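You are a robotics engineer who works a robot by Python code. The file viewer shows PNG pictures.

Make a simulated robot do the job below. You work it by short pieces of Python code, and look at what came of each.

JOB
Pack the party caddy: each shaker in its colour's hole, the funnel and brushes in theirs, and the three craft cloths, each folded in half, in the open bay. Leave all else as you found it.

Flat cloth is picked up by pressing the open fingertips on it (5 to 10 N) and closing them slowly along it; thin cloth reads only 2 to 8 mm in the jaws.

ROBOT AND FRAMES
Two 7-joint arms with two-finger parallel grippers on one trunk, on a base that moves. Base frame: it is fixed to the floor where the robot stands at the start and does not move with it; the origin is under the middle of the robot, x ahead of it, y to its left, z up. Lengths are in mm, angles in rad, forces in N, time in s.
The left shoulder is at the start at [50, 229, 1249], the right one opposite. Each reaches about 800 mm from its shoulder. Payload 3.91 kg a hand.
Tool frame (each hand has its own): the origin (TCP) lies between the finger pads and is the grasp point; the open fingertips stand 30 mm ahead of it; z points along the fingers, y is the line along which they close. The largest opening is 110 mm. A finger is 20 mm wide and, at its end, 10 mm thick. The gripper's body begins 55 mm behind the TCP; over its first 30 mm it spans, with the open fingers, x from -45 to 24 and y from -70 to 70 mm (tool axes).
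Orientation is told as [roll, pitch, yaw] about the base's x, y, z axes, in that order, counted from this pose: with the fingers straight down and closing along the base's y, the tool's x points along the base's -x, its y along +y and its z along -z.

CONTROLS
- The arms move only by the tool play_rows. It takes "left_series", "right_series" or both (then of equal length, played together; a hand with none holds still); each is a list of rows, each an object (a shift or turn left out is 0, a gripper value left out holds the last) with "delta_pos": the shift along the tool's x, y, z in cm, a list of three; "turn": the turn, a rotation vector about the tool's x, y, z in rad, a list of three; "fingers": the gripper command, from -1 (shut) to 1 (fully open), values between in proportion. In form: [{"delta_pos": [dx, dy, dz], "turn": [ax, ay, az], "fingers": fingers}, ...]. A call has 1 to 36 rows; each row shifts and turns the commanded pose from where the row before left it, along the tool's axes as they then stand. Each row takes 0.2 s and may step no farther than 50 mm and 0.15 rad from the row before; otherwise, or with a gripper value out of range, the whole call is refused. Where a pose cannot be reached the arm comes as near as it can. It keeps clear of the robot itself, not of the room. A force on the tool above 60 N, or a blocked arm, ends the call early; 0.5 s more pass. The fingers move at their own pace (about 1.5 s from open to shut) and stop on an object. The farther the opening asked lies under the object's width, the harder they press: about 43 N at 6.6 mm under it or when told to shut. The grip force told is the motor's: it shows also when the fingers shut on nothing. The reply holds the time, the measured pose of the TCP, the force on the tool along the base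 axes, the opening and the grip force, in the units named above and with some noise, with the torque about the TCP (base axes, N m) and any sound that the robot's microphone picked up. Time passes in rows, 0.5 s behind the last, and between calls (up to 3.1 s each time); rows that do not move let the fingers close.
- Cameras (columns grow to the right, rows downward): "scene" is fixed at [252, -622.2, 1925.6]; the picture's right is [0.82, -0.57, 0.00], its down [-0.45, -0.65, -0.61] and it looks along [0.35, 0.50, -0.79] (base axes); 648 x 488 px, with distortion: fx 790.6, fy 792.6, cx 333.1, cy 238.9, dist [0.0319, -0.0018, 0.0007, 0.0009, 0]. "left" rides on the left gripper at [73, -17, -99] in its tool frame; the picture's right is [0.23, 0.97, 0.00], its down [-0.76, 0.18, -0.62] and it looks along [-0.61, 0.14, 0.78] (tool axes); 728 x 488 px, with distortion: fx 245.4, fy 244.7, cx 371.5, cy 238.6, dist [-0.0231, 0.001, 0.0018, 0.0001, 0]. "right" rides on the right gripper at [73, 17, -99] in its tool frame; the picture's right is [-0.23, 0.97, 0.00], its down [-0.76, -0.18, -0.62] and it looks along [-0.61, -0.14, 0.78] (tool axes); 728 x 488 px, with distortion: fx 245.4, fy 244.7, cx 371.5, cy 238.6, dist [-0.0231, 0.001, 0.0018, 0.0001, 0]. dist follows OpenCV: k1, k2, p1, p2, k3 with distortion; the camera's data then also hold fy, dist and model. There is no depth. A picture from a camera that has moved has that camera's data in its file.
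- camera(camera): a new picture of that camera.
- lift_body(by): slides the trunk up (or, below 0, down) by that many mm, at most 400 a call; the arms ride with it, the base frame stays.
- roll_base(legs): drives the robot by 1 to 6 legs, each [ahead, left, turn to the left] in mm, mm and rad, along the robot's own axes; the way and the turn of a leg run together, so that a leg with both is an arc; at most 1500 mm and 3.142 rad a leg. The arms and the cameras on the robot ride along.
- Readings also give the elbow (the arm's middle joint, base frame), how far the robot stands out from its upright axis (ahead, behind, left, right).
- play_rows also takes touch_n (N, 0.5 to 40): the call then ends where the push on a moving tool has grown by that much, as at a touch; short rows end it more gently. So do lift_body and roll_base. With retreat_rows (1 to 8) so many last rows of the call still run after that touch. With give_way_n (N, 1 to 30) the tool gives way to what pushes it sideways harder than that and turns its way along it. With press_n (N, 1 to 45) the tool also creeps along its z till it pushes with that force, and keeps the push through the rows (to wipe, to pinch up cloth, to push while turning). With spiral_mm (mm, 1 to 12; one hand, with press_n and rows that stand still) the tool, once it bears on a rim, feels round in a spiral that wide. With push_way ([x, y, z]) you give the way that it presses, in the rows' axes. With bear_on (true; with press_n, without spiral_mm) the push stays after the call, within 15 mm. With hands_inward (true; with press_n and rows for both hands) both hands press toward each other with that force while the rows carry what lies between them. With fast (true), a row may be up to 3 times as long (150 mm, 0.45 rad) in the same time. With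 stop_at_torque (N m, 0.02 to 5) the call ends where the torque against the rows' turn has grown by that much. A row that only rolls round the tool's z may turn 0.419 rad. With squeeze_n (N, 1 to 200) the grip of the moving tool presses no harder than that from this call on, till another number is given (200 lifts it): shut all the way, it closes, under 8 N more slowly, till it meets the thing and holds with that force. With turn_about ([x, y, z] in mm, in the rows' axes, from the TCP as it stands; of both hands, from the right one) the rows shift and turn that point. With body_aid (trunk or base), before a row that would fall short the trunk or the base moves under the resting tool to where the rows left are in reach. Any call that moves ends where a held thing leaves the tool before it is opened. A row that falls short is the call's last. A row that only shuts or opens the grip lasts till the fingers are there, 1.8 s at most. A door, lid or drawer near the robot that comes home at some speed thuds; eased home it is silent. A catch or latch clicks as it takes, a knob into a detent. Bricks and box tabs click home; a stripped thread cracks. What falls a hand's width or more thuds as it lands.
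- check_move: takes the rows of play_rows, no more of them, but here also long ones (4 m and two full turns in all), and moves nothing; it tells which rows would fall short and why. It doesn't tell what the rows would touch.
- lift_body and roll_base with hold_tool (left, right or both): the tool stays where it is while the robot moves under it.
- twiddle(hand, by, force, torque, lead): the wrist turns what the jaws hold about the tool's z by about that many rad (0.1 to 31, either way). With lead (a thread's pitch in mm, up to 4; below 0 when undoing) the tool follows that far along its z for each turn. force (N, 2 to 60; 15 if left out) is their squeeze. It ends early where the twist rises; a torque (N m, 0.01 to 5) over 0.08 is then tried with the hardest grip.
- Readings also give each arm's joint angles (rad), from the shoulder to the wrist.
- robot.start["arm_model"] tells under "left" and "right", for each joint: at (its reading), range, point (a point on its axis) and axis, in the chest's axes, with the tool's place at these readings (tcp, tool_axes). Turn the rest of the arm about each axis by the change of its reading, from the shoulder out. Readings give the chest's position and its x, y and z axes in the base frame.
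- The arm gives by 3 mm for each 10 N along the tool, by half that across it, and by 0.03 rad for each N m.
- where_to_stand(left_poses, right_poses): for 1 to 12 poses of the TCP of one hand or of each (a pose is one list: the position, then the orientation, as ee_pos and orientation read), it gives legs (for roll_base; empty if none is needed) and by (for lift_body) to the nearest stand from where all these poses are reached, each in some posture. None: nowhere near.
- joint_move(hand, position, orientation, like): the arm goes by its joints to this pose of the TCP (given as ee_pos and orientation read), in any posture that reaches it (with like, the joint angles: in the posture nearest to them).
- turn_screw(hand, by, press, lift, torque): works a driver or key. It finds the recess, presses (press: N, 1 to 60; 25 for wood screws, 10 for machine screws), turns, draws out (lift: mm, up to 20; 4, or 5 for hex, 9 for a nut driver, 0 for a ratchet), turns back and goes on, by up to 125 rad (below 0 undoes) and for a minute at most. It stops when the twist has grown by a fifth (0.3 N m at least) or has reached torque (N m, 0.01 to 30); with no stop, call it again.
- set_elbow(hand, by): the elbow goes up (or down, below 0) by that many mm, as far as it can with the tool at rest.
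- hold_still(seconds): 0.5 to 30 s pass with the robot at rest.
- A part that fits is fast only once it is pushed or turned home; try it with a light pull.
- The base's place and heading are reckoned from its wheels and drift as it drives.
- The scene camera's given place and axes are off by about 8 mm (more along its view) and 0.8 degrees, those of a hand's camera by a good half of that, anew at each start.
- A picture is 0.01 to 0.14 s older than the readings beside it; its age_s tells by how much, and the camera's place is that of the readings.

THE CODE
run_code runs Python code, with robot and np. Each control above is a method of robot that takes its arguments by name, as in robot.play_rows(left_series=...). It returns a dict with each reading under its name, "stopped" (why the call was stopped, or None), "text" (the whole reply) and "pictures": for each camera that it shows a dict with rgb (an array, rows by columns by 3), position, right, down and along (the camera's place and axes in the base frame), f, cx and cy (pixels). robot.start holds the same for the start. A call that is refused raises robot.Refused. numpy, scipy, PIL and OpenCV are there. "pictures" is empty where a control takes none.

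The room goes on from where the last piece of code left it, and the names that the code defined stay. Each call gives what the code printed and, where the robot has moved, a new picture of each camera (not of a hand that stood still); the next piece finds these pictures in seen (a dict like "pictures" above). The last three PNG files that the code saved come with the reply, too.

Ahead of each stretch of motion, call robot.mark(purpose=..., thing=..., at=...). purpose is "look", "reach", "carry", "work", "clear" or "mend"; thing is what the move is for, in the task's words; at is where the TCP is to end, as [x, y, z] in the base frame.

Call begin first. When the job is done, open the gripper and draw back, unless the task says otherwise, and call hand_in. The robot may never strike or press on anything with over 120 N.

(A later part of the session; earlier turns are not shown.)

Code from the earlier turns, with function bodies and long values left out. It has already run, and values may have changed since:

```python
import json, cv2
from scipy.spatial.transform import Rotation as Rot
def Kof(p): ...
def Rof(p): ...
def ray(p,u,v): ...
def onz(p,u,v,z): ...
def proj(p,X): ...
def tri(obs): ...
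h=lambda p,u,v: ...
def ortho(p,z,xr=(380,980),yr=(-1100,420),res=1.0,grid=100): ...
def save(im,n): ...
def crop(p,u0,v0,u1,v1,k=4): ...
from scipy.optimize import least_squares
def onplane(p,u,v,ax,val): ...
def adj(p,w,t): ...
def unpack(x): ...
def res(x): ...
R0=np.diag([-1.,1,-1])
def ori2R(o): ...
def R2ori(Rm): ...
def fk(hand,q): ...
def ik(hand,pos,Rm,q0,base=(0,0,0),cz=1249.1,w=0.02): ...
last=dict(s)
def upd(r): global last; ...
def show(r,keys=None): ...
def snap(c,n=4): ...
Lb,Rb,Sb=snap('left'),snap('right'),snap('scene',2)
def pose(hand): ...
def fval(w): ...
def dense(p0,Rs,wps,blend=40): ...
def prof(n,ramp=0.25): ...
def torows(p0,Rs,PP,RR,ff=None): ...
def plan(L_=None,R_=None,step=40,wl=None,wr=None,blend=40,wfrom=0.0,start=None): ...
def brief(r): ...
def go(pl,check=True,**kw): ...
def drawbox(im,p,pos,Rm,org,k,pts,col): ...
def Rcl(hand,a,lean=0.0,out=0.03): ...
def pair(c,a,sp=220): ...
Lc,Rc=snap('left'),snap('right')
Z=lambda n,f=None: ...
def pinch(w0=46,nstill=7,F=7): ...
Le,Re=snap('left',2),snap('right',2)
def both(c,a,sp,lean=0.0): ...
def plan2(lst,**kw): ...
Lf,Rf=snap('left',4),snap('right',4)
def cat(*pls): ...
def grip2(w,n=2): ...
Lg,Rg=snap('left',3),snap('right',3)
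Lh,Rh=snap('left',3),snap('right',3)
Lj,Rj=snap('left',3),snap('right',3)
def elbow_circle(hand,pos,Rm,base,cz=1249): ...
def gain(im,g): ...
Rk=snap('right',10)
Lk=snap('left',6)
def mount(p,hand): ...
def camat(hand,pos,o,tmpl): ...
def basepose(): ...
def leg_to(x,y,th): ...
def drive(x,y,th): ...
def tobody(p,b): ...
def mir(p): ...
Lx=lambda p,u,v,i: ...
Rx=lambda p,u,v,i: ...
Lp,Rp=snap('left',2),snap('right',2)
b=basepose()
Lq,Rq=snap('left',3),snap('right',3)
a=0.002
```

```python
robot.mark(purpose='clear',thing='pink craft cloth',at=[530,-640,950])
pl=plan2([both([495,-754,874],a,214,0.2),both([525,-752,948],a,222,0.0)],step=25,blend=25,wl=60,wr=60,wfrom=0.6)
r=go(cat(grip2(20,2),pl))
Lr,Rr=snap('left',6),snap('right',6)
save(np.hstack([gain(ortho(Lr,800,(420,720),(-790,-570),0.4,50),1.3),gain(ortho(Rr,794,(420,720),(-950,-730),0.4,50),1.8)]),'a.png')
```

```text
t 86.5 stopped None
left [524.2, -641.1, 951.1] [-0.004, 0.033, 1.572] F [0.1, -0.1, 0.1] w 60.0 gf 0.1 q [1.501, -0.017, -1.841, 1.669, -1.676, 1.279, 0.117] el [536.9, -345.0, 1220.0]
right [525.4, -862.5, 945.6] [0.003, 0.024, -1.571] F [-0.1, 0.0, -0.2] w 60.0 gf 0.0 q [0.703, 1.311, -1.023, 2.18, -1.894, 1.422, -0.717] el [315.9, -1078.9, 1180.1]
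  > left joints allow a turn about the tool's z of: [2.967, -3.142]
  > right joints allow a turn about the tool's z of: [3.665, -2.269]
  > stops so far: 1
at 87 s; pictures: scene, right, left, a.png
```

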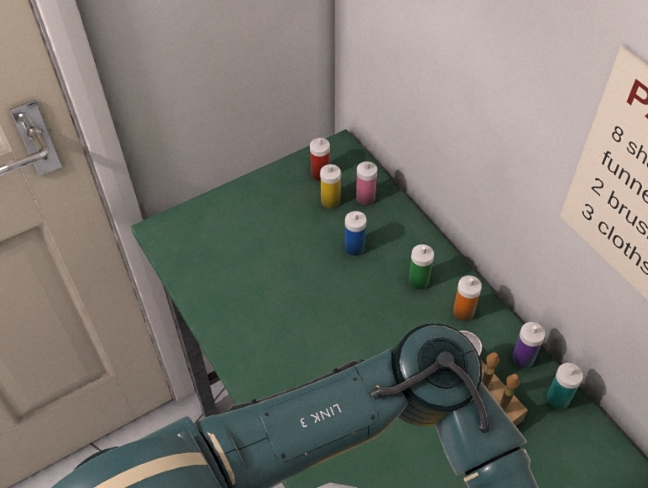

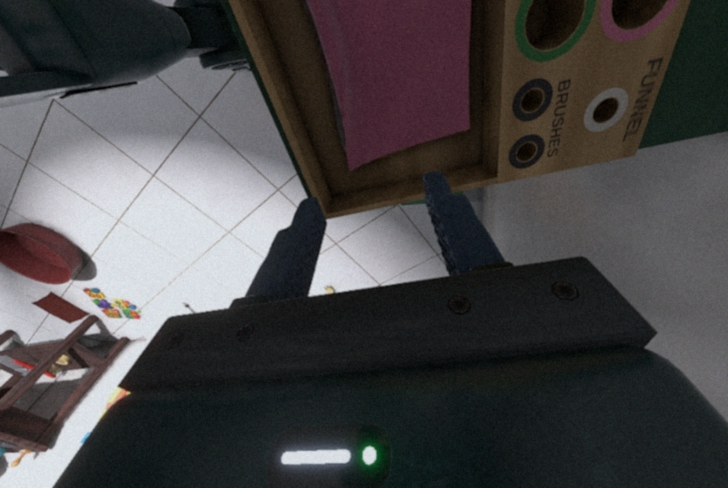

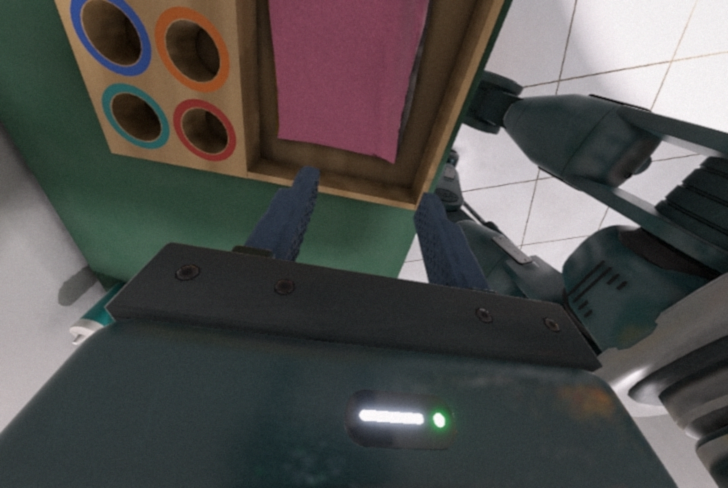

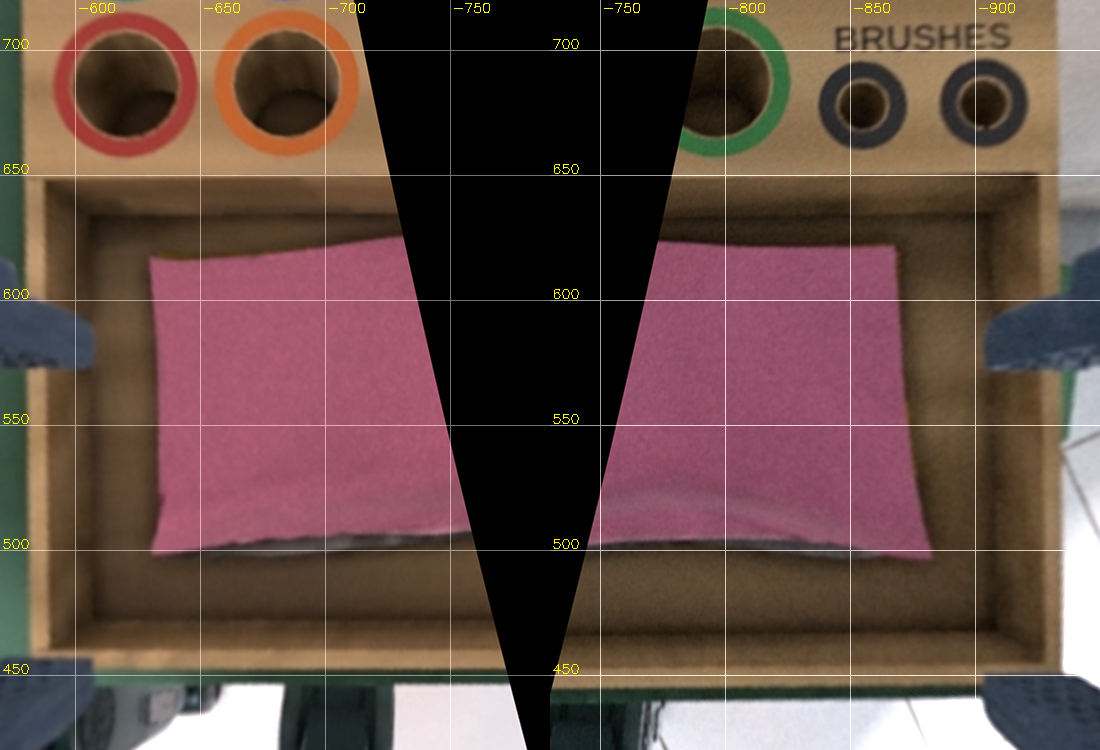

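```python
from scipy.ndimage import map_coordinates, gaussian_filter, gaussian_filter1d
def sample(p,X):
    uv=proj(p,X.reshape(-1,3)); im=p.setdefault('_f',p['rgb'].astype(np.float32))
    ok=(uv[:,0]>1)&(uv[:,0]<im.shape[1]-2)&(uv[:,1]>1)&(uv[:,1]<im.shape[0]-2)
    v=np.stack([map_coordinates(im[:,:,c],[uv[:,1],uv[:,0]],order=1,mode='nearest') for c in range(3)],1)
    return v.reshape(X.shape),ok.reshape(X.shape[:-1])
def fitring(p,c,z,r0,win=3.0,it=3,angs=None):
    c=np.array(c[:2],float);ang=np.linspace(0,2*np.pi,90,endpoint=False) if angs is None else angs
    for k in range(it):
        w=win if k==0 else 1.8
        rr=np.arange(r0-w-1,r0+w+1.01,0.2)
        X=np.stack([c[0]+np.cos(ang)[:,None]*rr,c[1]+np.sin(ang)[:,None]*rr,np.full((len(ang),len(rr)),z)],-1)
        v,ok=sample(p,X);g=np.linalg.norm(gaussian_filter1d(v,2.5,axis=1,order=1,mode='nearest'),axis=2)
        g=g[:,5:-5];r2=rr[5:-5];j=g.argmax(1);good=ok.all(1)&(j>0)&(j<len(r2)-1)&(g.max(1)>0.25*np.median(g.max(1)))
        if good.sum()<0.35*len(ang): return None
        pts=c+np.c_[np.cos(ang),np.sin(ang)]*r2[j][:,None];pts=pts[good]
        f=least_squares(lambda x:np.linalg.norm(pts-x[:2],axis=1)-x[2],np.r_[c,r0],loss='cauchy',f_scale=0.3)
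        c=f.x[:2];r0=f.x[2]
    inl=(np.abs(f.fun)<0.5).sum()/len(ang)
    return np.r_[c,z],r0,inl,pts
HN=['teal','blue','purple','pink','red','orange','yellow','green','funnel','b1','b2']
# model in caddy frame (origin teal hole)
HM={'teal':(0,0),'blue':(0,-56.8),'purple':(0,-113.6),'pink':(0,-170.4),'red':(-55.5,0),'orange':(-55.5,-56.8),'yellow':(-55.5,-113.6),'green':(-55.5,-170.4),'funnel':(-4,-243.5),'b1':(-64,-222.5),'b2':(-64,-265.5)}
HR={k:25.6 for k in HN};HR.update(funnel=16.8,b1=15.5,b2=15.5)
def hpos(k,cp): 
    return np.array(cp[:2])+Rot.from_euler('z',cp[2]).as_matrix()[:2,:2]@np.array(HM[k])
def findrings(p,cp,z,names=HN,search=10,minin=0.6):
    # coarse search of the whole pattern's shift by edge score, then per ring fits
    ang=np.linspace(0,2*np.pi,24,endpoint=False);best=(-1,None)
    base=np.concatenate([np.c_[hpos(k,cp)+np.c_[np.cos(ang),np.sin(ang)]*(HR[k]+d),np.full(24,z)] for d in(-2,2) for k in names])
    sh=np.array([(dx,dy,0) for dx in np.arange(-search,search+.1,1.5) for dy in np.arange(-search,search+.1,1.5)])
    v,ok=sample(p,base[None]+sh[:,None]);n=len(base)//2
    ch=v/(v.sum(-1,keepdims=True)+20)
    sc=(np.linalg.norm(ch[:,:n]-ch[:,n:],axis=2)*(ok[:,:n]&ok[:,n:])).sum(1);d=sh[sc.argmax()][:2]
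    out={}
    for k in names:
        f=fitring(p,hpos(k,cp)+d,z,HR[k])
        if f is not None and f[2]>=minin and abs(f[1]-HR[k])<0.08*HR[k]: out[k]=f[:3]
    return out
SETS=[('Rb',Rb,'right',0,824),('Lb',Lb,'left',0,828),('Re',Re,'right',0,824),('Lf',Lf,'left',0,828),('Rf',Rf,'right',0,823),('Lg',Lg,'left',0,828),('Rg',Rg,'right',0,823),
('Lj',Lj,'left',1,828),('Rj',Rj,'right',1,823),('Lk',Lk,'left',1,828),('Rk',Rk,'right',1,823),('Lq',Lq,'left',2,828),('Rq',Rq,'right',2,823),('Lr',Lr,'left',2,828),('Rr',Rr,'right',2,823)]
CP=[(712,-644,-0.02),(717,-638,-0.008),(725,-627,0.008)]
OBS={}
for n,p,hnd,st,z in SETS:
    OBS[n]=findrings(p,CP[st],z)
    print(n,{k:(v[0][:2].round(1).tolist(),round(v[1],1),round(v[2],2)) for k,v in OBS[n].items()})
save(np.vstack([np.hstack([gain(crop(p,u,v,u+90,v+90,6),g) for p,u,v,g in row]) for row in (((Rb,230,180,2),(Rb,450,145,2),(Rh,380,150,2.5)),((Lb,215,140,1.3),(Lb,430,180,1.3),(Lh,285,145,1.5)))]),'a.png')
```

```text
Rb {'blue': ([707.1, -697.5], np.float64(25.8), np.float64(0.89)), 'purple': ([705.9, -756.0], np.float64(25.8), np.float64(0.88)), 'orange': ([651.1, -696.5], np.float64(26.2), np.float64(0.79)), 'yellow': ([650.1, -754.9], np.float64(26.2), np.float64(0.81)), 'green': ([648.7, -813.1], np.float64(25.8), np.float64(0.96)), 'funnel': ([698.1, -886.3], np.float64(16.6), np.float64(0.81)), 'b1': ([638.6, -864.1], np.float64(15.1), np.float64(0.99)), 'b2': ([637.8, -906.1], np.float64(14.9), np.float64(0.94))}
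Lb {'teal': ([705.2, -643.2], np.float64(25.7), np.float64(1.0)), 'blue': ([703.8, -701.2], np.float64(25.8), np.float64(1.0)), 'purple': ([702.4, -759.3], np.float64(25.9), np.float64(0.68))}
Re {'teal': ([714.1, -640.8], np.float64(26.1), np.float64(0.97)), 'blue': ([713.2, -699.5], np.float64(26.1), np.float64(0.7)), 'red': ([657.4, -639.6], np.float64(26.2), np.float64(0.94)), 'orange': ([656.1, -698.3], np.float64(26.2), np.float64(0.6))}
Lf {'teal': ([715.4, -647.7], np.float64(25.6), np.float64(1.0)), 'blue': ([714.1, -704.8], np.float64(25.7), np.float64(1.0)), 'red': ([660.0, -646.5], np.float64(25.5), np.float64(1.0)), 'orange': ([658.6, -703.5], np.float64(25.7), np.float64(1.0))}
Rf {'pink': ([709.8, -813.0], np.float64(26.6), np.float64(0.7)), 'green': ([653.1, -812.1], np.float64(26.3), np.float64(1.0)), 'funnel': ([703.7, -886.1], np.float64(16.8), np.float64(1.0)), 'b1': ([643.1, -863.6], np.float64(15.5), np.float64(1.0)), 'b2': ([642.4, -906.4], np.float64(15.5), np.float64(1.0))}
Lg {'teal': ([714.8, -647.8], np.float64(25.7), np.float64(1.0)), 'blue': ([713.7, -705.2], np.float64(25.9), np.float64(0.73)), 'red': ([659.1, -646.7], np.float64(25.6), np.float64(1.0)), 'orange': ([658.0, -703.9], np.float64(25.8), np.float64(1.0))}
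Rg {'green': ([654.7, -811.7], np.float64(26.5), np.float64(0.6)), 'funnel': ([706.1, -886.1], np.float64(16.9), np.float64(1.0)), 'b1': ([644.9, -863.6], np.float64(15.6), np.float64(1.0)), 'b2': ([644.5, -906.6], np.float64(15.6), np.float64(1.0))}
Lj {'teal': ([718.6, -641.3], np.float64(25.6), np.float64(1.0)), 'blue': ([718.0, -698.6], np.float64(25.7), np.float64(1.0)), 'red': ([663.1, -640.7], np.float64(25.6), np.float64(1.0)), 'orange': ([662.4, -697.9], np.float64(25.8), np.float64(1.0))}
Rj {'pink': ([715.3, -806.7], np.float64(26.5), np.float64(0.73)), 'green': ([658.5, -806.4], np.float64(26.3), np.float64(1.0)), 'funnel': ([710.0, -879.7], np.float64(16.8), np.float64(1.0)), 'b1': ([649.2, -858.0], np.float64(15.4), np.float64(1.0)), 'b2': ([649.1, -900.6], np.float64(15.5), np.float64(1.0))}
Lk {'teal': ([718.0, -641.5], np.float64(25.7), np.float64(1.0)), 'blue': ([717.5, -698.9], np.float64(25.9), np.float64(0.7)), 'red': ([662.2, -640.9], np.float64(25.7), np.float64(1.0)), 'orange': ([661.6, -698.2], np.float64(25.8), np.float64(0.92))}
Rk {'funnel': ([712.0, -879.8], np.float64(16.9), np.float64(1.0)), 'b1': ([650.6, -858.0], np.float64(15.6), np.float64(1.0)), 'b2': ([650.7, -901.0], np.float64(15.6), np.float64(1.0))}
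Lq {'teal': ([726.3, -629.7], np.float64(25.6), np.float64(1.0)), 'blue': ([726.8, -687.1], np.float64(25.8), np.float64(1.0)), 'red': ([670.7, -630.2], np.float64(25.6), np.float64(1.0)), 'orange': ([671.1, -687.5], np.float64(25.8), np.float64(1.0))}
Rq {'pink': ([726.9, -794.9], np.float64(26.6), np.float64(0.61)), 'green': ([670.0, -795.8], np.float64(26.3), np.float64(0.9)), 'funnel': ([723.1, -868.2], np.float64(16.8), np.float64(1.0)), 'b1': ([661.7, -847.6], np.float64(15.4), np.float64(1.0)), 'b2': ([662.4, -890.3], np.float64(15.5), np.float64(1.0))}
Lr {'teal': ([726.0, -629.8], np.float64(25.7), np.float64(1.0)), 'blue': ([726.6, -687.2], np.float64(25.9), np.float64(0.71)), 'red': ([670.2, -630.3], np.float64(25.7), np.float64(1.0)), 'orange': ([670.7, -687.6], np.float64(25.8), np.float64(0.96))}
Rr {'funnel': ([724.2, -868.2], np.float64(16.9), np.float64(1.0)), 'b1': ([662.5, -847.5], np.float64(15.6), np.float64(1.0)), 'b2': ([663.3, -890.5], np.float64(15.6), np.float64(1.0))}
at 87 s; pictures: a.png
```

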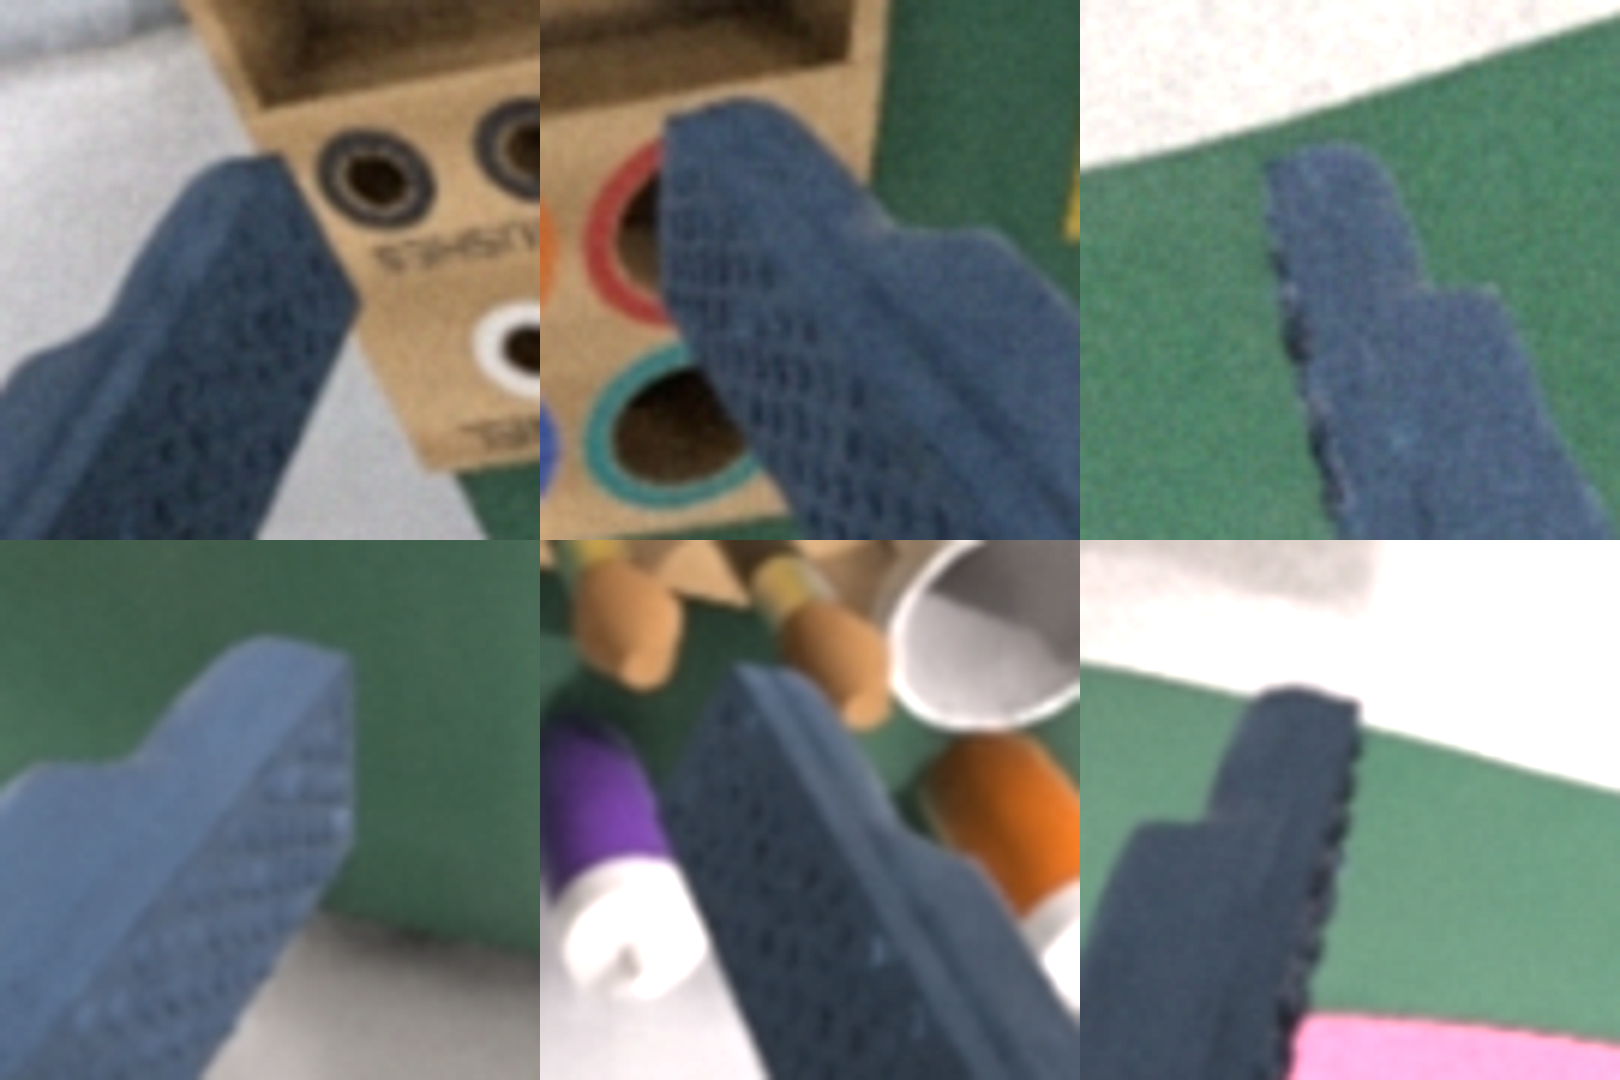

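```python
def nominal(hand):
    sg=1 if hand=='right' else -1
    al=np.array([-0.6066,-sg*0.1416,0.7823]);al/=np.linalg.norm(al)
    ri=np.array([-sg*0.2272,0.9739,0]);ri-=al*(ri@al);ri/=np.linalg.norm(ri)
    return np.array([72.8,sg*17.3,-98.8]),np.array([ri,np.cross(al,ri),al])
def toolof(p,hand):
    t,A=nominal(hand);U,_,Vt=np.linalg.svd(Rof(p).T@A);Rm=U@Vt; return p['position']-Rm@t,Rm
def camfrom(p,hand,pos,Rm,m):
    t,A=nominal(hand);A=A@Rot.from_rotvec(m[:3]).as_matrix().T;q=dict(p);q['position']=pos+Rm@(t+m[3:6]);q['right'],q['down'],q['along']=A@Rm.T;return q
cc=lambda u0,v0,X,Y,k=6:(u0+(X+.5)/k-.5,v0+(Y+.5)/k-.5)
FO={'right':[((10,-55,30),cc(230,180,279,153),.4),((-10,-55,30),cc(230,180,360,303),.5),((10,55,30),cc(450,145,125,116),.4),((-10,55,30),cc(450,145,123,292),1.0),((10,23,30),cc(380,150,186,160),.5)],
    'left':[((10,-55,30),cc(215,140,351,116),.4),((-10,-55,30),cc(215,140,353,308),.6),((10,55,30),cc(430,180,199,122),.4),((-10,55,30),cc(430,180,123,260),2.0),((10,-23,30),cc(285,145,279,164),.5)]}
for hnd,p in(('right',Rb),('left',Lb)):
    c_=camfrom(p,hnd,np.zeros(3),np.eye(3),np.zeros(6))
    for X,uv,sg in FO[hnd]: print(hnd,X,np.round(uv,1),proj(c_,X)[0])
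RO=[]
for i,(n,p,hnd,st,z) in enumerate(SETS):
    RO.append((toolof(p,hnd),[(k,proj(p,v[0])[0]) for k,v in OBS[n].items()]))
NP=len(SETS)
def un(x):
    return dict(m={'left':x[0:6],'right':x[6:12]},off={'left':x[12:15],'right':x[15:18]},cp=x[18:27].reshape(3,3),z=x[27],px=x[28],py=x[29],ex=x[30:36].reshape(3,2),fw=x[36],e=x[37:].reshape(NP,6))
def hm(u):
    H={k:np.array([-(i//4)*u['px'],-(i%4)*u['py']]) for i,k in enumerate(HN[:8])}
    for j,k in enumerate(HN[8:]): H[k]=u['ex'][j]
    return H
def res(x):
    u=un(x);H=hm(u);r=[]
    for hnd in('left','right'):
        r+= [u['m'][hnd][:3]/0.006,u['m'][hnd][3:]/3,u['off'][hnd]/3]
        c_=camfrom(Rb,hnd,np.zeros(3),np.eye(3),u['m'][hnd])
        for X,uv,sg in FO[hnd]: r.append((proj(c_,[X[0]*u['fw'],X[1],X[2]])[0]-uv)/sg)
    r.append([(u['fw']-1)/0.04,(u['off']['left'][2]-u['off']['right'][2]+5.9)/1.0])
    for (n,p,hnd,st,z),((pos,Rm),obs),e in zip(SETS,RO,u['e']):
        c_=camfrom(p,hnd,pos+u['off'][hnd]+e[3:],Rot.from_rotvec(e[:3]).as_matrix()@Rm,u['m'][hnd])
        r+=[e[:3]/0.004,e[3:]/1.0];cp=u['cp'][st];R2=Rot.from_euler('z',cp[2]).as_matrix()[:2,:2]
        X=np.array([np.r_[cp[:2]+R2@H[k],u['z']] for k,_ in obs])
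        r.append(((proj(c_,X)-np.array([uv for _,uv in obs]))/0.2).ravel())
    return np.concatenate(r)
x0=np.r_[np.zeros(18),np.ravel(CP),826,56,57,-4,-243,-64,-222,-64,-265,1,np.zeros(NP*6)]
so=least_squares(res,x0,x_scale='jac');u=un(so.x);sd=un(np.sqrt(np.diag(np.linalg.inv(so.jac.T@so.jac))))
np.set_printoptions(precision=4)
print(so.cost,len(so.fun)-len(so.x))
for k in u:
    if k!='e': print(k,u[k],'+-',sd[k])
np.set_printoptions(precision=2)
```

```text
right (10, -55, 30) [276.1 205.1] [279.5  206.74]
right (-10, -55, 30) [289.6 230.1] [293.18 232.14]
right (10, 55, 30) [470.4 163.9] [464.64 167.52]
right (-10, 55, 30) [470.1 193.2] [464.66 198.78]
right (10, 23, 30) [410.6 176.2] [406.66 179.59]
left (10, -55, 30) [273.1 158.9] [278.38 167.53]
left (-10, -55, 30) [273.4 190.9] [278.36 198.79]
left (10, 55, 30) [462.8 199.9] [463.52 206.73]
left (-10, 55, 30) [450.1 222.9] [449.83 232.13]
left (10, -23, 30) [331.1 171.9] [336.35 179.59]
26.050161644304847 131
m {'left': array([-0.0052, -0.0046, -0.0032, -4.2879,  1.9228,  0.6572]), 'right': array([ 0.0044,  0.0023,  0.0024, -4.9386, -0.7771,  5.2337])} +- {'left': array([0.0026, 0.0026, 0.002 , 0.4112, 0.44  , 0.3775]), 'right': array([0.0026, 0.0031, 0.002 , 0.4444, 0.4373, 0.3604])}
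off {'left': array([-1.233 , -1.2726, -2.3141]), 'right': array([1.2329, 1.2727, 2.314 ])} +- {'left': array([2.1521, 2.1584, 2.154 ]), 'right': array([2.1521, 2.1584, 2.154 ])}
cp [[ 712.0981 -641.9913   -0.02  ]
 [ 715.0785 -635.9322   -0.0084]
 [ 722.8516 -624.2961    0.0102]] +- [[2.2145 2.1876 0.0022]
 [2.2728 2.2618 0.0028]
 [2.284  2.2701 0.0028]]
z 822.2186737582801 +- 2.276811416093196
px 56.09833392114695 +- 0.18547634089649265
py 57.97144234300087 +- 0.16454525964306294
ex [[  -4.8703 -246.1219]
 [ -65.0778 -225.0719]
 [ -64.9738 -267.2905]] +- [[0.1941 0.7187]
 [0.2551 0.6451]
 [0.2951 0.7837]]
fw 0.9453881918132191 +- 0.012910406293827387
at 87 s; pictures: none, as the robot has not moved
```

```python
MM=u['m']
def cal(p,hand):
    pos,Rm=toolof(p,hand); q=camfrom(p,hand,pos,Rm,MM[hand]); q['tool']=(pos,Rm); return q
def gcrop(p,u0,v0,u1,v1,k=4,g=1.0,st=20):
    im=gain(crop(p,u0,v0,u1,v1,k),g).copy()
    for uu in range(-(-u0//st)*st,u1,st):
        X=int((uu-u0+.5)*k);cv2.line(im,(X,0),(X,8),(255,255,0),1);cv2.putText(im,str(uu),(X-12,20),0,0.4,(255,255,0),1)
    for vv in range(-(-v0//st)*st,v1,st):
        Y=int((vv-v0+.5)*k);cv2.line(im,(0,Y),(8,Y),(255,255,0),1);cv2.putText(im,str(vv),(10,Y+4),0,0.4,(255,255,0),1)
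    return im
save(gcrop(Le,0,0,280,280,4,1.3),'a.png')
save(gcrop(Lc,0,20,240,360,3,1.1),'b.png')
save(gcrop(Lb,360,110,560,270,6,1.0),'c.png')
```

```text
at 87 s; pictures: a.png, b.png, c.png
```

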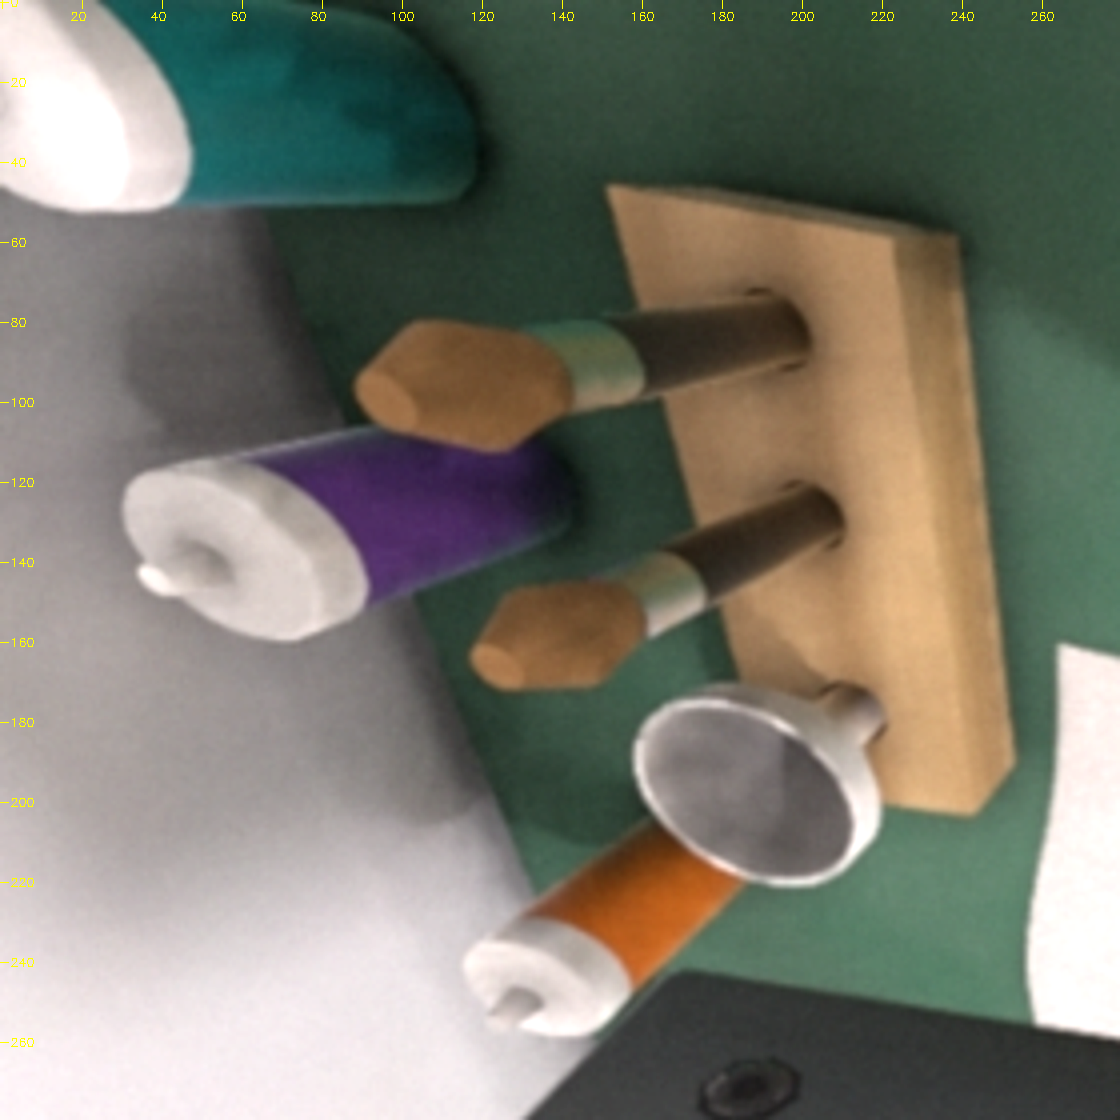

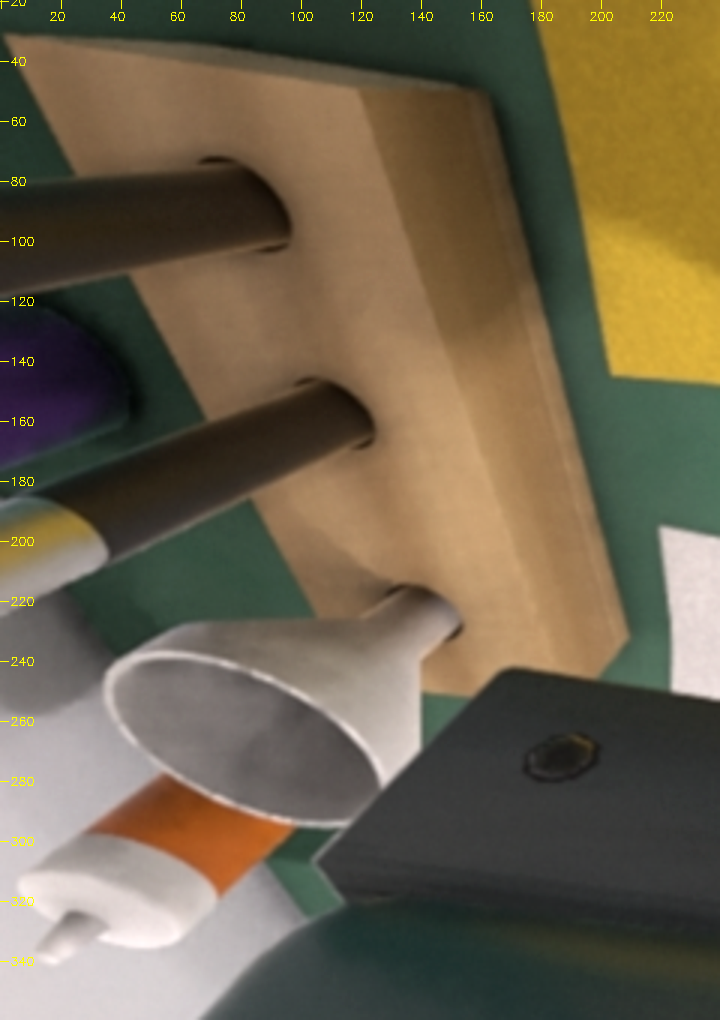

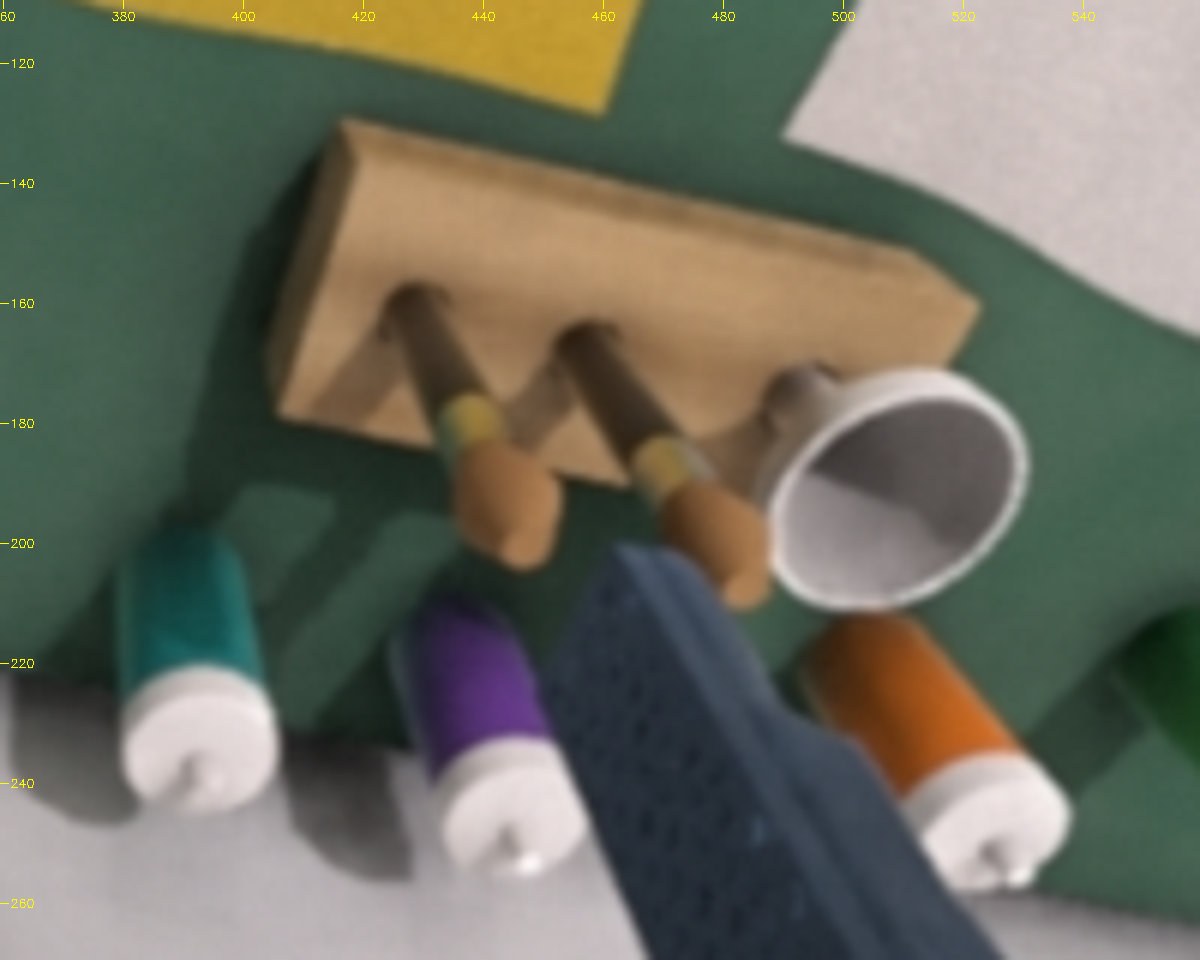

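```python
LeC,LcC,LbC=cal(Le,'left'),cal(Lc,'left'),cal(Lb,'left')
E=lambda X,Y:(LeC,)+cc(0,0,X,Y,4); C_=lambda X,Y:(LcC,)+cc(0,20,X,Y,3); B=lambda X,Y:(LbC,)+cc(360,110,X,Y,6)
def rz(obs,ax):
    o,d=ray(*obs);t=((np.array(ax[:2])-o[:2])@d[:2])/(d[:2]@d[:2]);P=o+t*d;v=P[:2]-ax[:2]
    return round(float(np.sign(d[0]*v[1]-d[1]*v[0])*np.linalg.norm(v)),1),round(float(P[2]),1)
def zfront(obs,ax,r):
    o,d=ray(*obs);t=((np.array(ax[:2])-o[:2])@d[:2])/(d[:2]@d[:2])-r/np.linalg.norm(d[:2]);return round(float((o+t*d)[2]),1)
pts={'stand top far-right':[E(608,185),C_(4,33),B(280,412)],'stand top near-right':[E(892,238),C_(358,89),B(357,162)],'stand bot near-right':[E(960,235),C_(490,92),B(343,118)],
'stand bot near-left':[E(1015,762),C_(630,637),B(912,252)],'stand top near-left':[E(973,815),B(980,305)],
'b2 tip':[E(387,398),B(525,548)],'b1 tip':[E(497,666),B(742,592)],'purple nozzle':[E(153,579),B(527,864)],'orange nozzle':[E(500,1017),C_(50,952),B(1018,875)],'funnel rim':[E(745,790),C_(243,738),B(898,497)]}
PT={}
for k,o in pts.items(): PT[k]=tri(o)[0];print(k,*tri(o))
def circ(p,uv,z):
    X=np.array([onz(p,u_,v_,z)[:2] for u_,v_ in uv]);f=least_squares(lambda x:np.linalg.norm(X-x[:2],axis=1)-x[2],np.r_[X.mean(0),20]);return f.x,np.abs(f.fun).max()
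for z in (866,870,874,878): print('funnel',z,[ (f[0][:2].round(1).tolist(),round(f[1],1),round(f[2],2)) if f else None for f in (fitring(p,onz(p,*uv[1:],z),z,25,win=4) for p,uv in((LeC,E(745,790)),(LcC,C_(243,738)),(LbC,B(898,497))))])
ax=PT['b2 tip'];print('b2',[rz(E(*q),ax) for q in((780,297),(780,362),(640,316),(650,398),(560,322),(590,408),(430,320),(495,451))],'ferrule lo/hi',zfront(E(641,365),ax,6),zfront(E(571,378),ax,6),'hole',zfront(E(808,335),ax,6))
print('b2 from Lc',[rz(C_(*q),ax) for q in((5,180),(5,293),(200,165),(240,253))])
ax=PT['b1 tip'];print('b1',[rz(C_(*q),ax) for q in((60,487),(115,556),(290,390),(340,452))],zfront(C_(100,535),ax,6))
ax=PT['funnel rim'];print('funnel',[rz(C_(*q),ax) for q in((190,623),(360,619),(400,588),(455,632),(420,660),(418,750))])
ax=PT['purple nozzle'];print('purple',[rz(E(*q),ax) for q in((270,454),(370,427),(380,603),(550,533),(160,470),(300,638))],'cap lo',zfront(E(338,520),ax,18),'cap top',zfront(E(285,535),ax,18),'bottom',zfront(E(580,490),ax,17))
ax=PT['orange nozzle'];print('orange',[rz(C_(*q),ax) for q in((100,826),(160,778),(225,890),(290,830))],'cap lo',zfront(C_(165,848),ax,18),'cap top',zfront(C_(115,880),ax,18))
```

```text
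stand top far-right [ 786.12 -337.34  814.84] [0.35 0.06 0.3 ]
stand top near-right [ 727.73 -338.79  812.36] [0.48 0.33 0.61]
stand bot near-right [ 726.62 -338.37  778.7 ] [0.41 0.46 0.86]
stand bot near-left [ 723.01 -188.68  777.19] [0.13 0.03 0.11]
stand top near-left [ 723.15 -188.04  811.97] [0.37 0.37]
b2 tip [ 757.63 -314.25  916.06] [0.11 0.11]
b1 tip [ 757.74 -270.84  914.43] [0.38 0.38]
purple nozzle [ 859.51 -255.96  875.71] [0.66 0.66]
orange nozzle [ 834.84 -134.13  874.16] [0.28 0.52 0.29]
funnel rim [ 751.56 -221.22  868.02] [0.71 0.99 1.1 ]
funnel 866 [([754.3, -216.6], np.float64(25.5), np.float64(0.68)), ([753.0, -217.7], np.float64(24.1), np.float64(0.63)), ([753.5, -218.2], np.float64(26.6), np.float64(0.73))]
funnel 870 [([751.5, -219.4], np.float64(25.1), np.float64(0.67)), ([747.5, -222.7], np.float64(23.3), np.float64(0.59)), ([752.0, -221.2], np.float64(26.2), np.float64(0.74))]
funnel 874 [([748.7, -222.2], np.float64(24.6), np.float64(0.69)), ([742.0, -228.9], np.float64(23.2), np.float64(0.48)), ([750.5, -224.2], np.float64(25.8), np.float64(0.74))]
funnel 878 [([744.9, -225.7], np.float64(25.0), np.float64(0.78)), ([737.3, -232.1], np.float64(22.9), np.float64(0.5)), ([749.0, -227.2], np.float64(25.4), np.float64(0.74))]
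b2 [(-6.2, 804.0), (6.4, 815.6), (-6.0, 853.7), (7.6, 862.9), (-6.6, 874.7), (7.0, 879.0), (-9.1, 901.0), (9.8, 904.2)] ferrule lo/hi 868.2 886.5 hole 809.4
b2 from Lc [(-7.6, 847.6), (6.7, 858.5), (-7.4, 816.2), (7.3, 819.5)]
b1 [(-6.1, 863.2), (6.4, 866.2), (-7.8, 815.7), (6.7, 817.2)] 868.6
funnel [(-23.3, 854.3), (-5.9, 829.2), (-6.5, 815.4), (9.4, 816.2), (9.3, 829.0), (23.8, 850.5)]
purple [(-16.3, 836.2), (-17.4, 808.9), (18.4, 839.4), (16.8, 780.5), (-17.7, 859.5), (19.3, 861.7)] cap lo 848.5 cap top 861.2 bottom 779.2
orange [(-15.8, 843.5), (-16.5, 825.3), (17.7, 844.6), (17.7, 821.2)] cap lo 848.6 cap top 860.5
at 87 s; pictures: none, as the robot has not moved
```

```python
H=hm(u)
for k in HN: HM[k]=tuple(H[k])
HR={k:26.0 for k in HN};HR.update(funnel=16.7,b1=15.3,b2=15.3)
cp0,cp2=u['cp'][0].copy(),u['cp'][2].copy()
def R2(a): return np.array([[np.cos(a),-np.sin(a)],[np.sin(a),np.cos(a)]])
def tocad(xy,cp): return R2(-cp[2])@(np.array(xy[:2])-cp[:2])
def frcad(xy,cp): return R2(cp[2])@np.array(xy[:2])+cp[:2]
offL=u['off']['left']
noz={'teal':(394.5,242),'purple':(447.3,253.5),'orange':(529.2,255.3),'green':(594,253),'pink':(673,286),'blue':(686,242),'yellow':(722,264)}
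OBJ={}
for k,uv in noz.items():
    X=onz(LbC,*uv,875.5);OBJ[k]=tocad(X+offL,cp0);print(k,X)
OBJ['red']=OBJ['yellow']+[24,66]
OBJ['funnel']=tocad(np.array([753.5,-218.5,0])+offL,cp0);OBJ['b1']=tocad(PT['b1 tip']+offL,cp0);OBJ['b2']=tocad(PT['b2 tip']+offL,cp0)
for k in OBJ: print(k,frcad(OBJ[k],cp2),hpos(k,cp2))
def Rg(yaw,tilt): return (Rot.from_euler('z',yaw)*Rot.from_euler('y',-tilt)).as_matrix()@R0
def tcp(C,Rm,ext=15): return np.array(C,float)-Rm[:,2]*ext
qL0=np.array([1.6,0.4,-1.9,1.2,-1.3,0.9,-1.8])
for base,cz in (((190,-420,-0.37),1110),((185,-410,-0.42),1110),((185,-400,-0.5),1110)):
    print(base)
    for k,yaw in (('red',0.8),('pink',0.8),('yellow',0.75),('blue',0.6),('teal',-0.2)):
        Rm=Rg(yaw,0.62);P=tcp(np.r_[frcad(OBJ[k],cp2),855],Rm);q,e,pts=ik('left',P,Rm,qL0,base,cz);print('  pick',k,q,round(e,1),round(np.linalg.norm(pts[5]-pts[1])),pts[3])
    for k,yaw,z in (('pink',-1.0,860),('pink',-1.0,925),('green',-0.85,860),('purple',-0.9,860),('red',-0.8,860)):
        Rm=Rg(yaw,0.62);P=tcp(np.r_[hpos(k,cp2),z],Rm);q,e,pts=ik('left',P,Rm,qL0,base,cz);print('  place',k,q,round(e,1),round(np.linalg.norm(pts[5]-pts[1])),pts[3])
```

```text
teal [ 856.16 -338.51  875.5 ]
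purple [ 859.15 -256.83  875.5 ]
orange [ 833.92 -136.03  875.5 ]
green [806.74 -42.79 875.5 ]
pink [837.66 157.4  875.5 ]
blue [755.47  76.81 875.5 ]
yellow [776.18 185.41 875.5 ]
teal [ 856.49 -317.91] [ 722.85 -624.3 ]
purple [ 857.01 -236.18] [ 724.04 -740.23]
orange [ 828.14 -116.2 ] [ 667.35 -682.84]
green [798.16 -23.82] [ 668.54 -798.78]
pink [823.03 177.21] [ 724.63 -798.2 ]
blue [743.3   94.18] [ 723.45 -682.26]
yellow [760.72 203.36] [ 667.94 -740.81]
red [784.05 269.6 ] [ 666.76 -624.87]
funnel [ 750.25 -201.06] [ 720.5  -870.46]
b1 [ 756.07 -253.25] [ 660.08 -850.02]
b2 [ 757.27 -296.64] [ 660.62 -892.24]
(190, -420, -0.37)
  pick red [ 1.54  1.61 -1.91  0.91 -1.7   0.74 -2.5 ] 0.0 566 [ 438.49   62.25 1103.05]
  pick pink [ 1.6   1.56 -1.92  1.15 -1.98  0.88 -2.13] 0.0 534 [ 453.06   55.78 1103.96]
  pick yellow [ 1.46  1.77 -1.79  1.34 -1.98  0.82 -2.21] 0.0 503 [ 389.7   78.  1110.5]
  pick blue [ 1.46  1.86 -1.77  1.75 -2.19  0.92 -1.99] 0.0 421 [ 364.18   82.79 1113.6 ]
  pick teal [ 1.76  0.97 -2.1   1.69 -2.13  0.84 -1.95] 0.0 435 [ 583.77  -63.32 1134.72]
  place pink [ 1.55 -0.27 -1.96  0.67 -1.51  0.73 -2.73] 0.1 589 [ 557.08 -424.14 1096.3 ]
  place pink [ 1.67 -0.24 -1.9   0.74 -1.48  0.83 -2.73] 0.1 583 [ 562.5  -416.58 1133.25]
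  place green [ 1.66 -0.29 -2.07  0.95 -1.71  0.77 -2.18] 0.0 561 [ 553.63 -427.96 1126.67]
  place purple [ 1.67 -0.06 -2.05  1.09 -1.71  0.7  -2.32] 0.0 543 [ 592.62 -370.88 1131.35]
  place red [ 1.73  0.29 -2.02  1.76 -2.16  0.9  -1.79] 0.0 419 [ 624.69 -267.42 1148.32]
(185, -410, -0.42)
  pick red [ 1.49  1.68 -1.87  0.95 -1.73  0.74 -2.47] 0.0 561 [ 436.5    68.23 1105.31]
  pick pink [ 1.56  1.63 -1.87  1.19 -2.    0.89 -2.11] 0.0 528 [ 452.46   61.49 1104.17]
  pick yellow [ 1.42  1.84 -1.77  1.37 -1.99  0.81 -2.18] 0.0 498 [ 390.77   82.03 1115.69]
  pick blue [ 1.43  1.92 -1.76  1.78 -2.19  0.91 -1.97] 0.0 415 [ 366.43   86.33 1118.11]
  pick teal [ 1.75  1.02 -2.1   1.71 -2.15  0.86 -1.94] 0.0 431 [ 588.09  -59.18 1132.04]
  place pink [ 1.55 -0.23 -1.97  0.67 -1.52  0.73 -2.72] 0.1 589 [ 559.62 -423.32 1096.8 ]
  place pink [ 1.67 -0.2  -1.91  0.74 -1.48  0.83 -2.72] 0.1 583 [ 565.11 -415.75 1133.65]
  place green [ 1.66 -0.25 -2.08  0.94 -1.71  0.77 -2.17] 0.0 562 [ 555.56 -427.72 1126.67]
  place purple [ 1.67 -0.03 -2.06  1.09 -1.72  0.7  -2.3 ] 0.0 542 [ 595.57 -370.54 1132.02]
  place red [ 1.73  0.32 -2.03  1.76 -2.16  0.91 -1.77] 0.0 419 [ 628.67 -268.17 1148.58]
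(185, -400, -0.5)
  pick red [ 1.4   1.81 -1.82  1.02 -1.71  0.71 -2.44] 0.0 552 [ 438.13   71.25 1114.1 ]
  pick pink [ 1.46  1.75 -1.79  1.25 -2.    0.88 -2.09] 0.0 518 [ 453.7    65.54 1109.71]
  pick yellow [ 1.34  1.96 -1.75  1.42 -1.97  0.77 -2.15] 0.0 489 [ 395.49   81.81 1128.77]
  pick blue [ 1.38  2.04 -1.76  1.82 -2.2   0.88 -1.94] 0.0 405 [ 370.26   85.43 1129.05]
  pick teal [ 1.74  1.14 -2.07  1.77 -2.19  0.91 -1.92] 0.0 417 [ 596.67  -50.64 1124.73]
  place pink [ 1.58 -0.13 -2.    0.78 -1.56  0.72 -2.61] 0.0 580 [ 579.42 -419.25 1105.7 ]
  place pink [ 1.7  -0.09 -1.94  0.84 -1.51  0.82 -2.63] 0.0 574 [ 583.64 -411.42 1141.36]
  place green [ 1.68 -0.17 -2.09  1.01 -1.74  0.78 -2.09] 0.0 554 [ 570.57 -428.44 1132.56]
  place purple [ 1.69  0.06 -2.08  1.16 -1.76  0.71 -2.22] 0.0 532 [ 610.76 -370.26 1137.87]
  place red [ 1.73  0.4  -2.03  1.81 -2.19  0.94 -1.73] 0.0 409 [ 643.28 -270.67 1147.86]
at 87 s; pictures: none, as the robot has not moved
```

```python
print(last['t'], basepose())
robot.mark(purpose='reach',thing='funnel',at=[745,-206,868])
r=drive(195,-300,0.01)
Rf_=Rg(0.8,0.45);Cf=np.r_[frcad(OBJ['funnel'],cp2),857]
plA=plan([([525,110,1060],Rg(0.9,0.62))],[([600,-430,985],Rg(-0.3,0.2)),(tcp(Cf,Rf_,12+65),Rf_)],wl=54,wr=68,step=45,blend=80)
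print(len(plA['left_series']),robot.check_move(**plA)['text'])
```

```text
86.5 (np.float64(183.0), np.float64(-557.6), np.float64(0.024002591605218074))
leg [16.377722400110894, 257.36086885389074, -0.014002591605218074]
t 89.5 stopped None
left [536.8, -386.6, 950.7] [-0.004, 0.033, 1.567] F [0.0, 0.0, 0.0] w 60.0 gf 0.1 q [1.501, -0.017, -1.841, 1.667, -1.677, 1.278, 0.117] el [551.0, -90.1, 1219.8]
right [536.3, -608.3, 945.2] [0.005, 0.025, -1.576] F [0.0, 0.0, 0.1] w 60.0 gf 0.0 q [0.703, 1.312, -1.023, 2.18, -1.895, 1.421, -0.717] el [324.9, -823.0, 1180.1]
  > stops so far: 1
[195.9, -300.0, 0.014] (np.float64(196.1), np.float64(-301.4), np.float64(0.01830161708774481))
22 every row is in reach
at 89 s; pictures: scene, right, left
```

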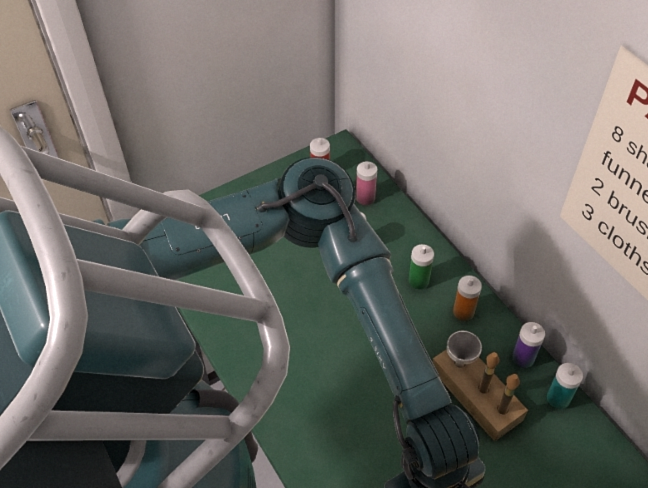

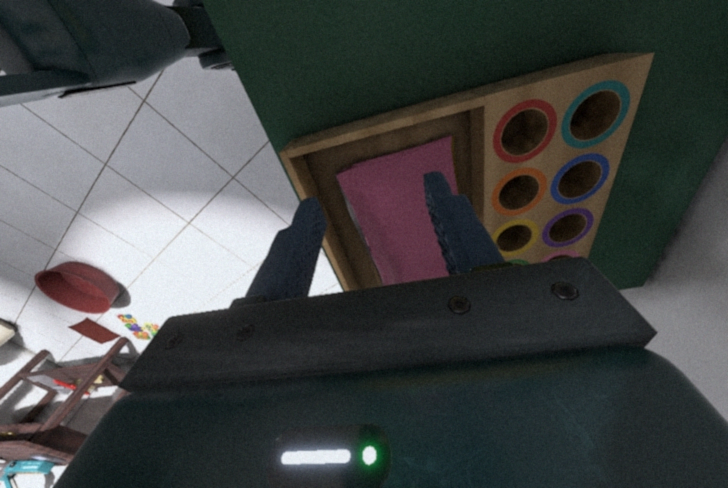

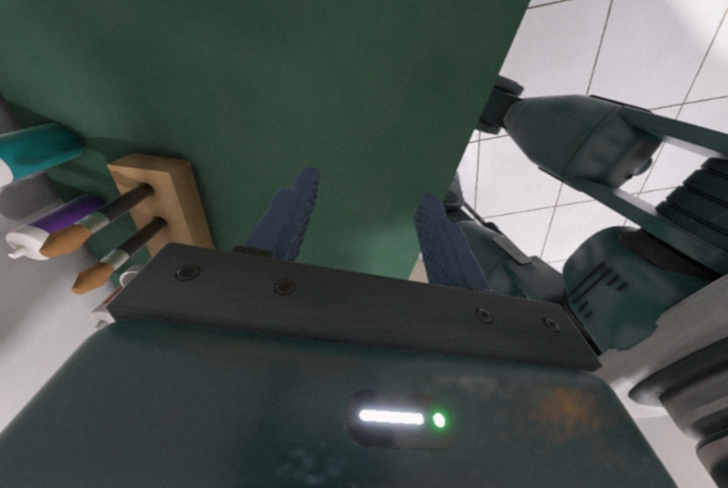

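```python
def loccad(pc,cp,z,fitang=True,names=HN,search=9):
    o=findrings(pc,cp,z,names=names,search=search)
    # scale from radii and spacing -> true z
    ks=list(o);UV=np.array([proj(pc,o[k][0])[0] for k in ks])
    def f(x):
        X=np.array([np.r_[frcad(HM[k],x[:3]),x[3]] for k in ks])
        rr=[(o[k][1]*(pc['position'][2]-x[3])/(pc['position'][2]-z)-HR[k])/0.25 for k in ks]
        return np.r_[((proj(pc,X)-UV)/0.25).ravel(),rr,(x[2]-cp[2])/0.01,(x[3]-z)/2.0]
    r_=least_squares(f,np.r_[cp,z]); print('rings',ks,'->',r_.x.round(3).tolist(),'cost',round(r_.cost,1)); return r_.x[:3],r_.x[3]
Rs=cal(snap('right',5),'right');Ls=cal(snap('left',4),'left')
cpR,zR=loccad(Rs,cp2,820)
for k in('b2','b1','funnel'): print(k,frcad(OBJ[k],cpR))
Rb2=Rg(1.0,0.785);Cb=np.r_[frcad(OBJ['b2'],cpR),866]
robot.mark(purpose='reach',thing='brush (outer)',at=tcp(Cb,Rb2,10).round().tolist())
pre=tcp(Cb,Rb2,10+62)
plA=plan([([525,100,1110],Rg(0.9,0.62))],[(pre+[0,0,110],Rb2)],wl=54,wr=30,step=45)
print(len(plA['left_series']))
r=go(plA)
r=upd(robot.lift_body(by=-110));brief(r);print(r['chest position'])
```

```text
rings ['teal', 'blue', 'purple', 'red', 'orange', 'yellow'] -> [722.117, -621.015, 0.021, 821.662] cost 4.8
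b2 [ 753.03 -293.01]
b1 [ 751.37 -249.63]
funnel [ 745.   -197.51]
24
t 94.8 stopped None
left [525.1, 101.2, 1109.7] [0.0, -0.616, 0.899] F [0.5, -0.3, -0.3] w 54.0 gf 0.1 q [2.206, 1.567, -2.121, 2.492, -2.107, 1.749, -1.405] el [256.9, 240.1, 1248.1]
right [726.0, -335.2, 1026.7] [-0.002, -0.782, 1.003] F [0.2, -0.4, -0.1] w 30.0 gf 0.0 q [1.302, 0.684, -1.487, 1.758, -1.883, 0.745, -3.014] el [498.0, -704.0, 1180.0]
  > left joints allow a turn about the tool's z of: [1.571, -4.363]
  > right joints allow a turn about the tool's z of: [6.283, 0.0]
  > stops so far: 1
t 96.7 stopped None
left [525.6, 101.0, 1000.5] [0.0, -0.616, 0.899] F [0.4, 0.0, -0.4] w 54.0 gf 0.1 q [2.211, 1.564, -2.122, 2.492, -2.103, 1.749, -1.403] el [258.2, 239.9, 1139.0]
right [725.7, -335.2, 917.6] [-0.002, -0.784, 1.002] F [0.2, -0.4, -0.2] w 30.0 gf 0.1 q [1.304, 0.684, -1.489, 1.759, -1.881, 0.745, -3.012] el [498.0, -704.0, 1070.9]
  > stops so far: 1
[195.9, -300.5, 1135.9]
at 97 s; pictures: scene, right, left
```

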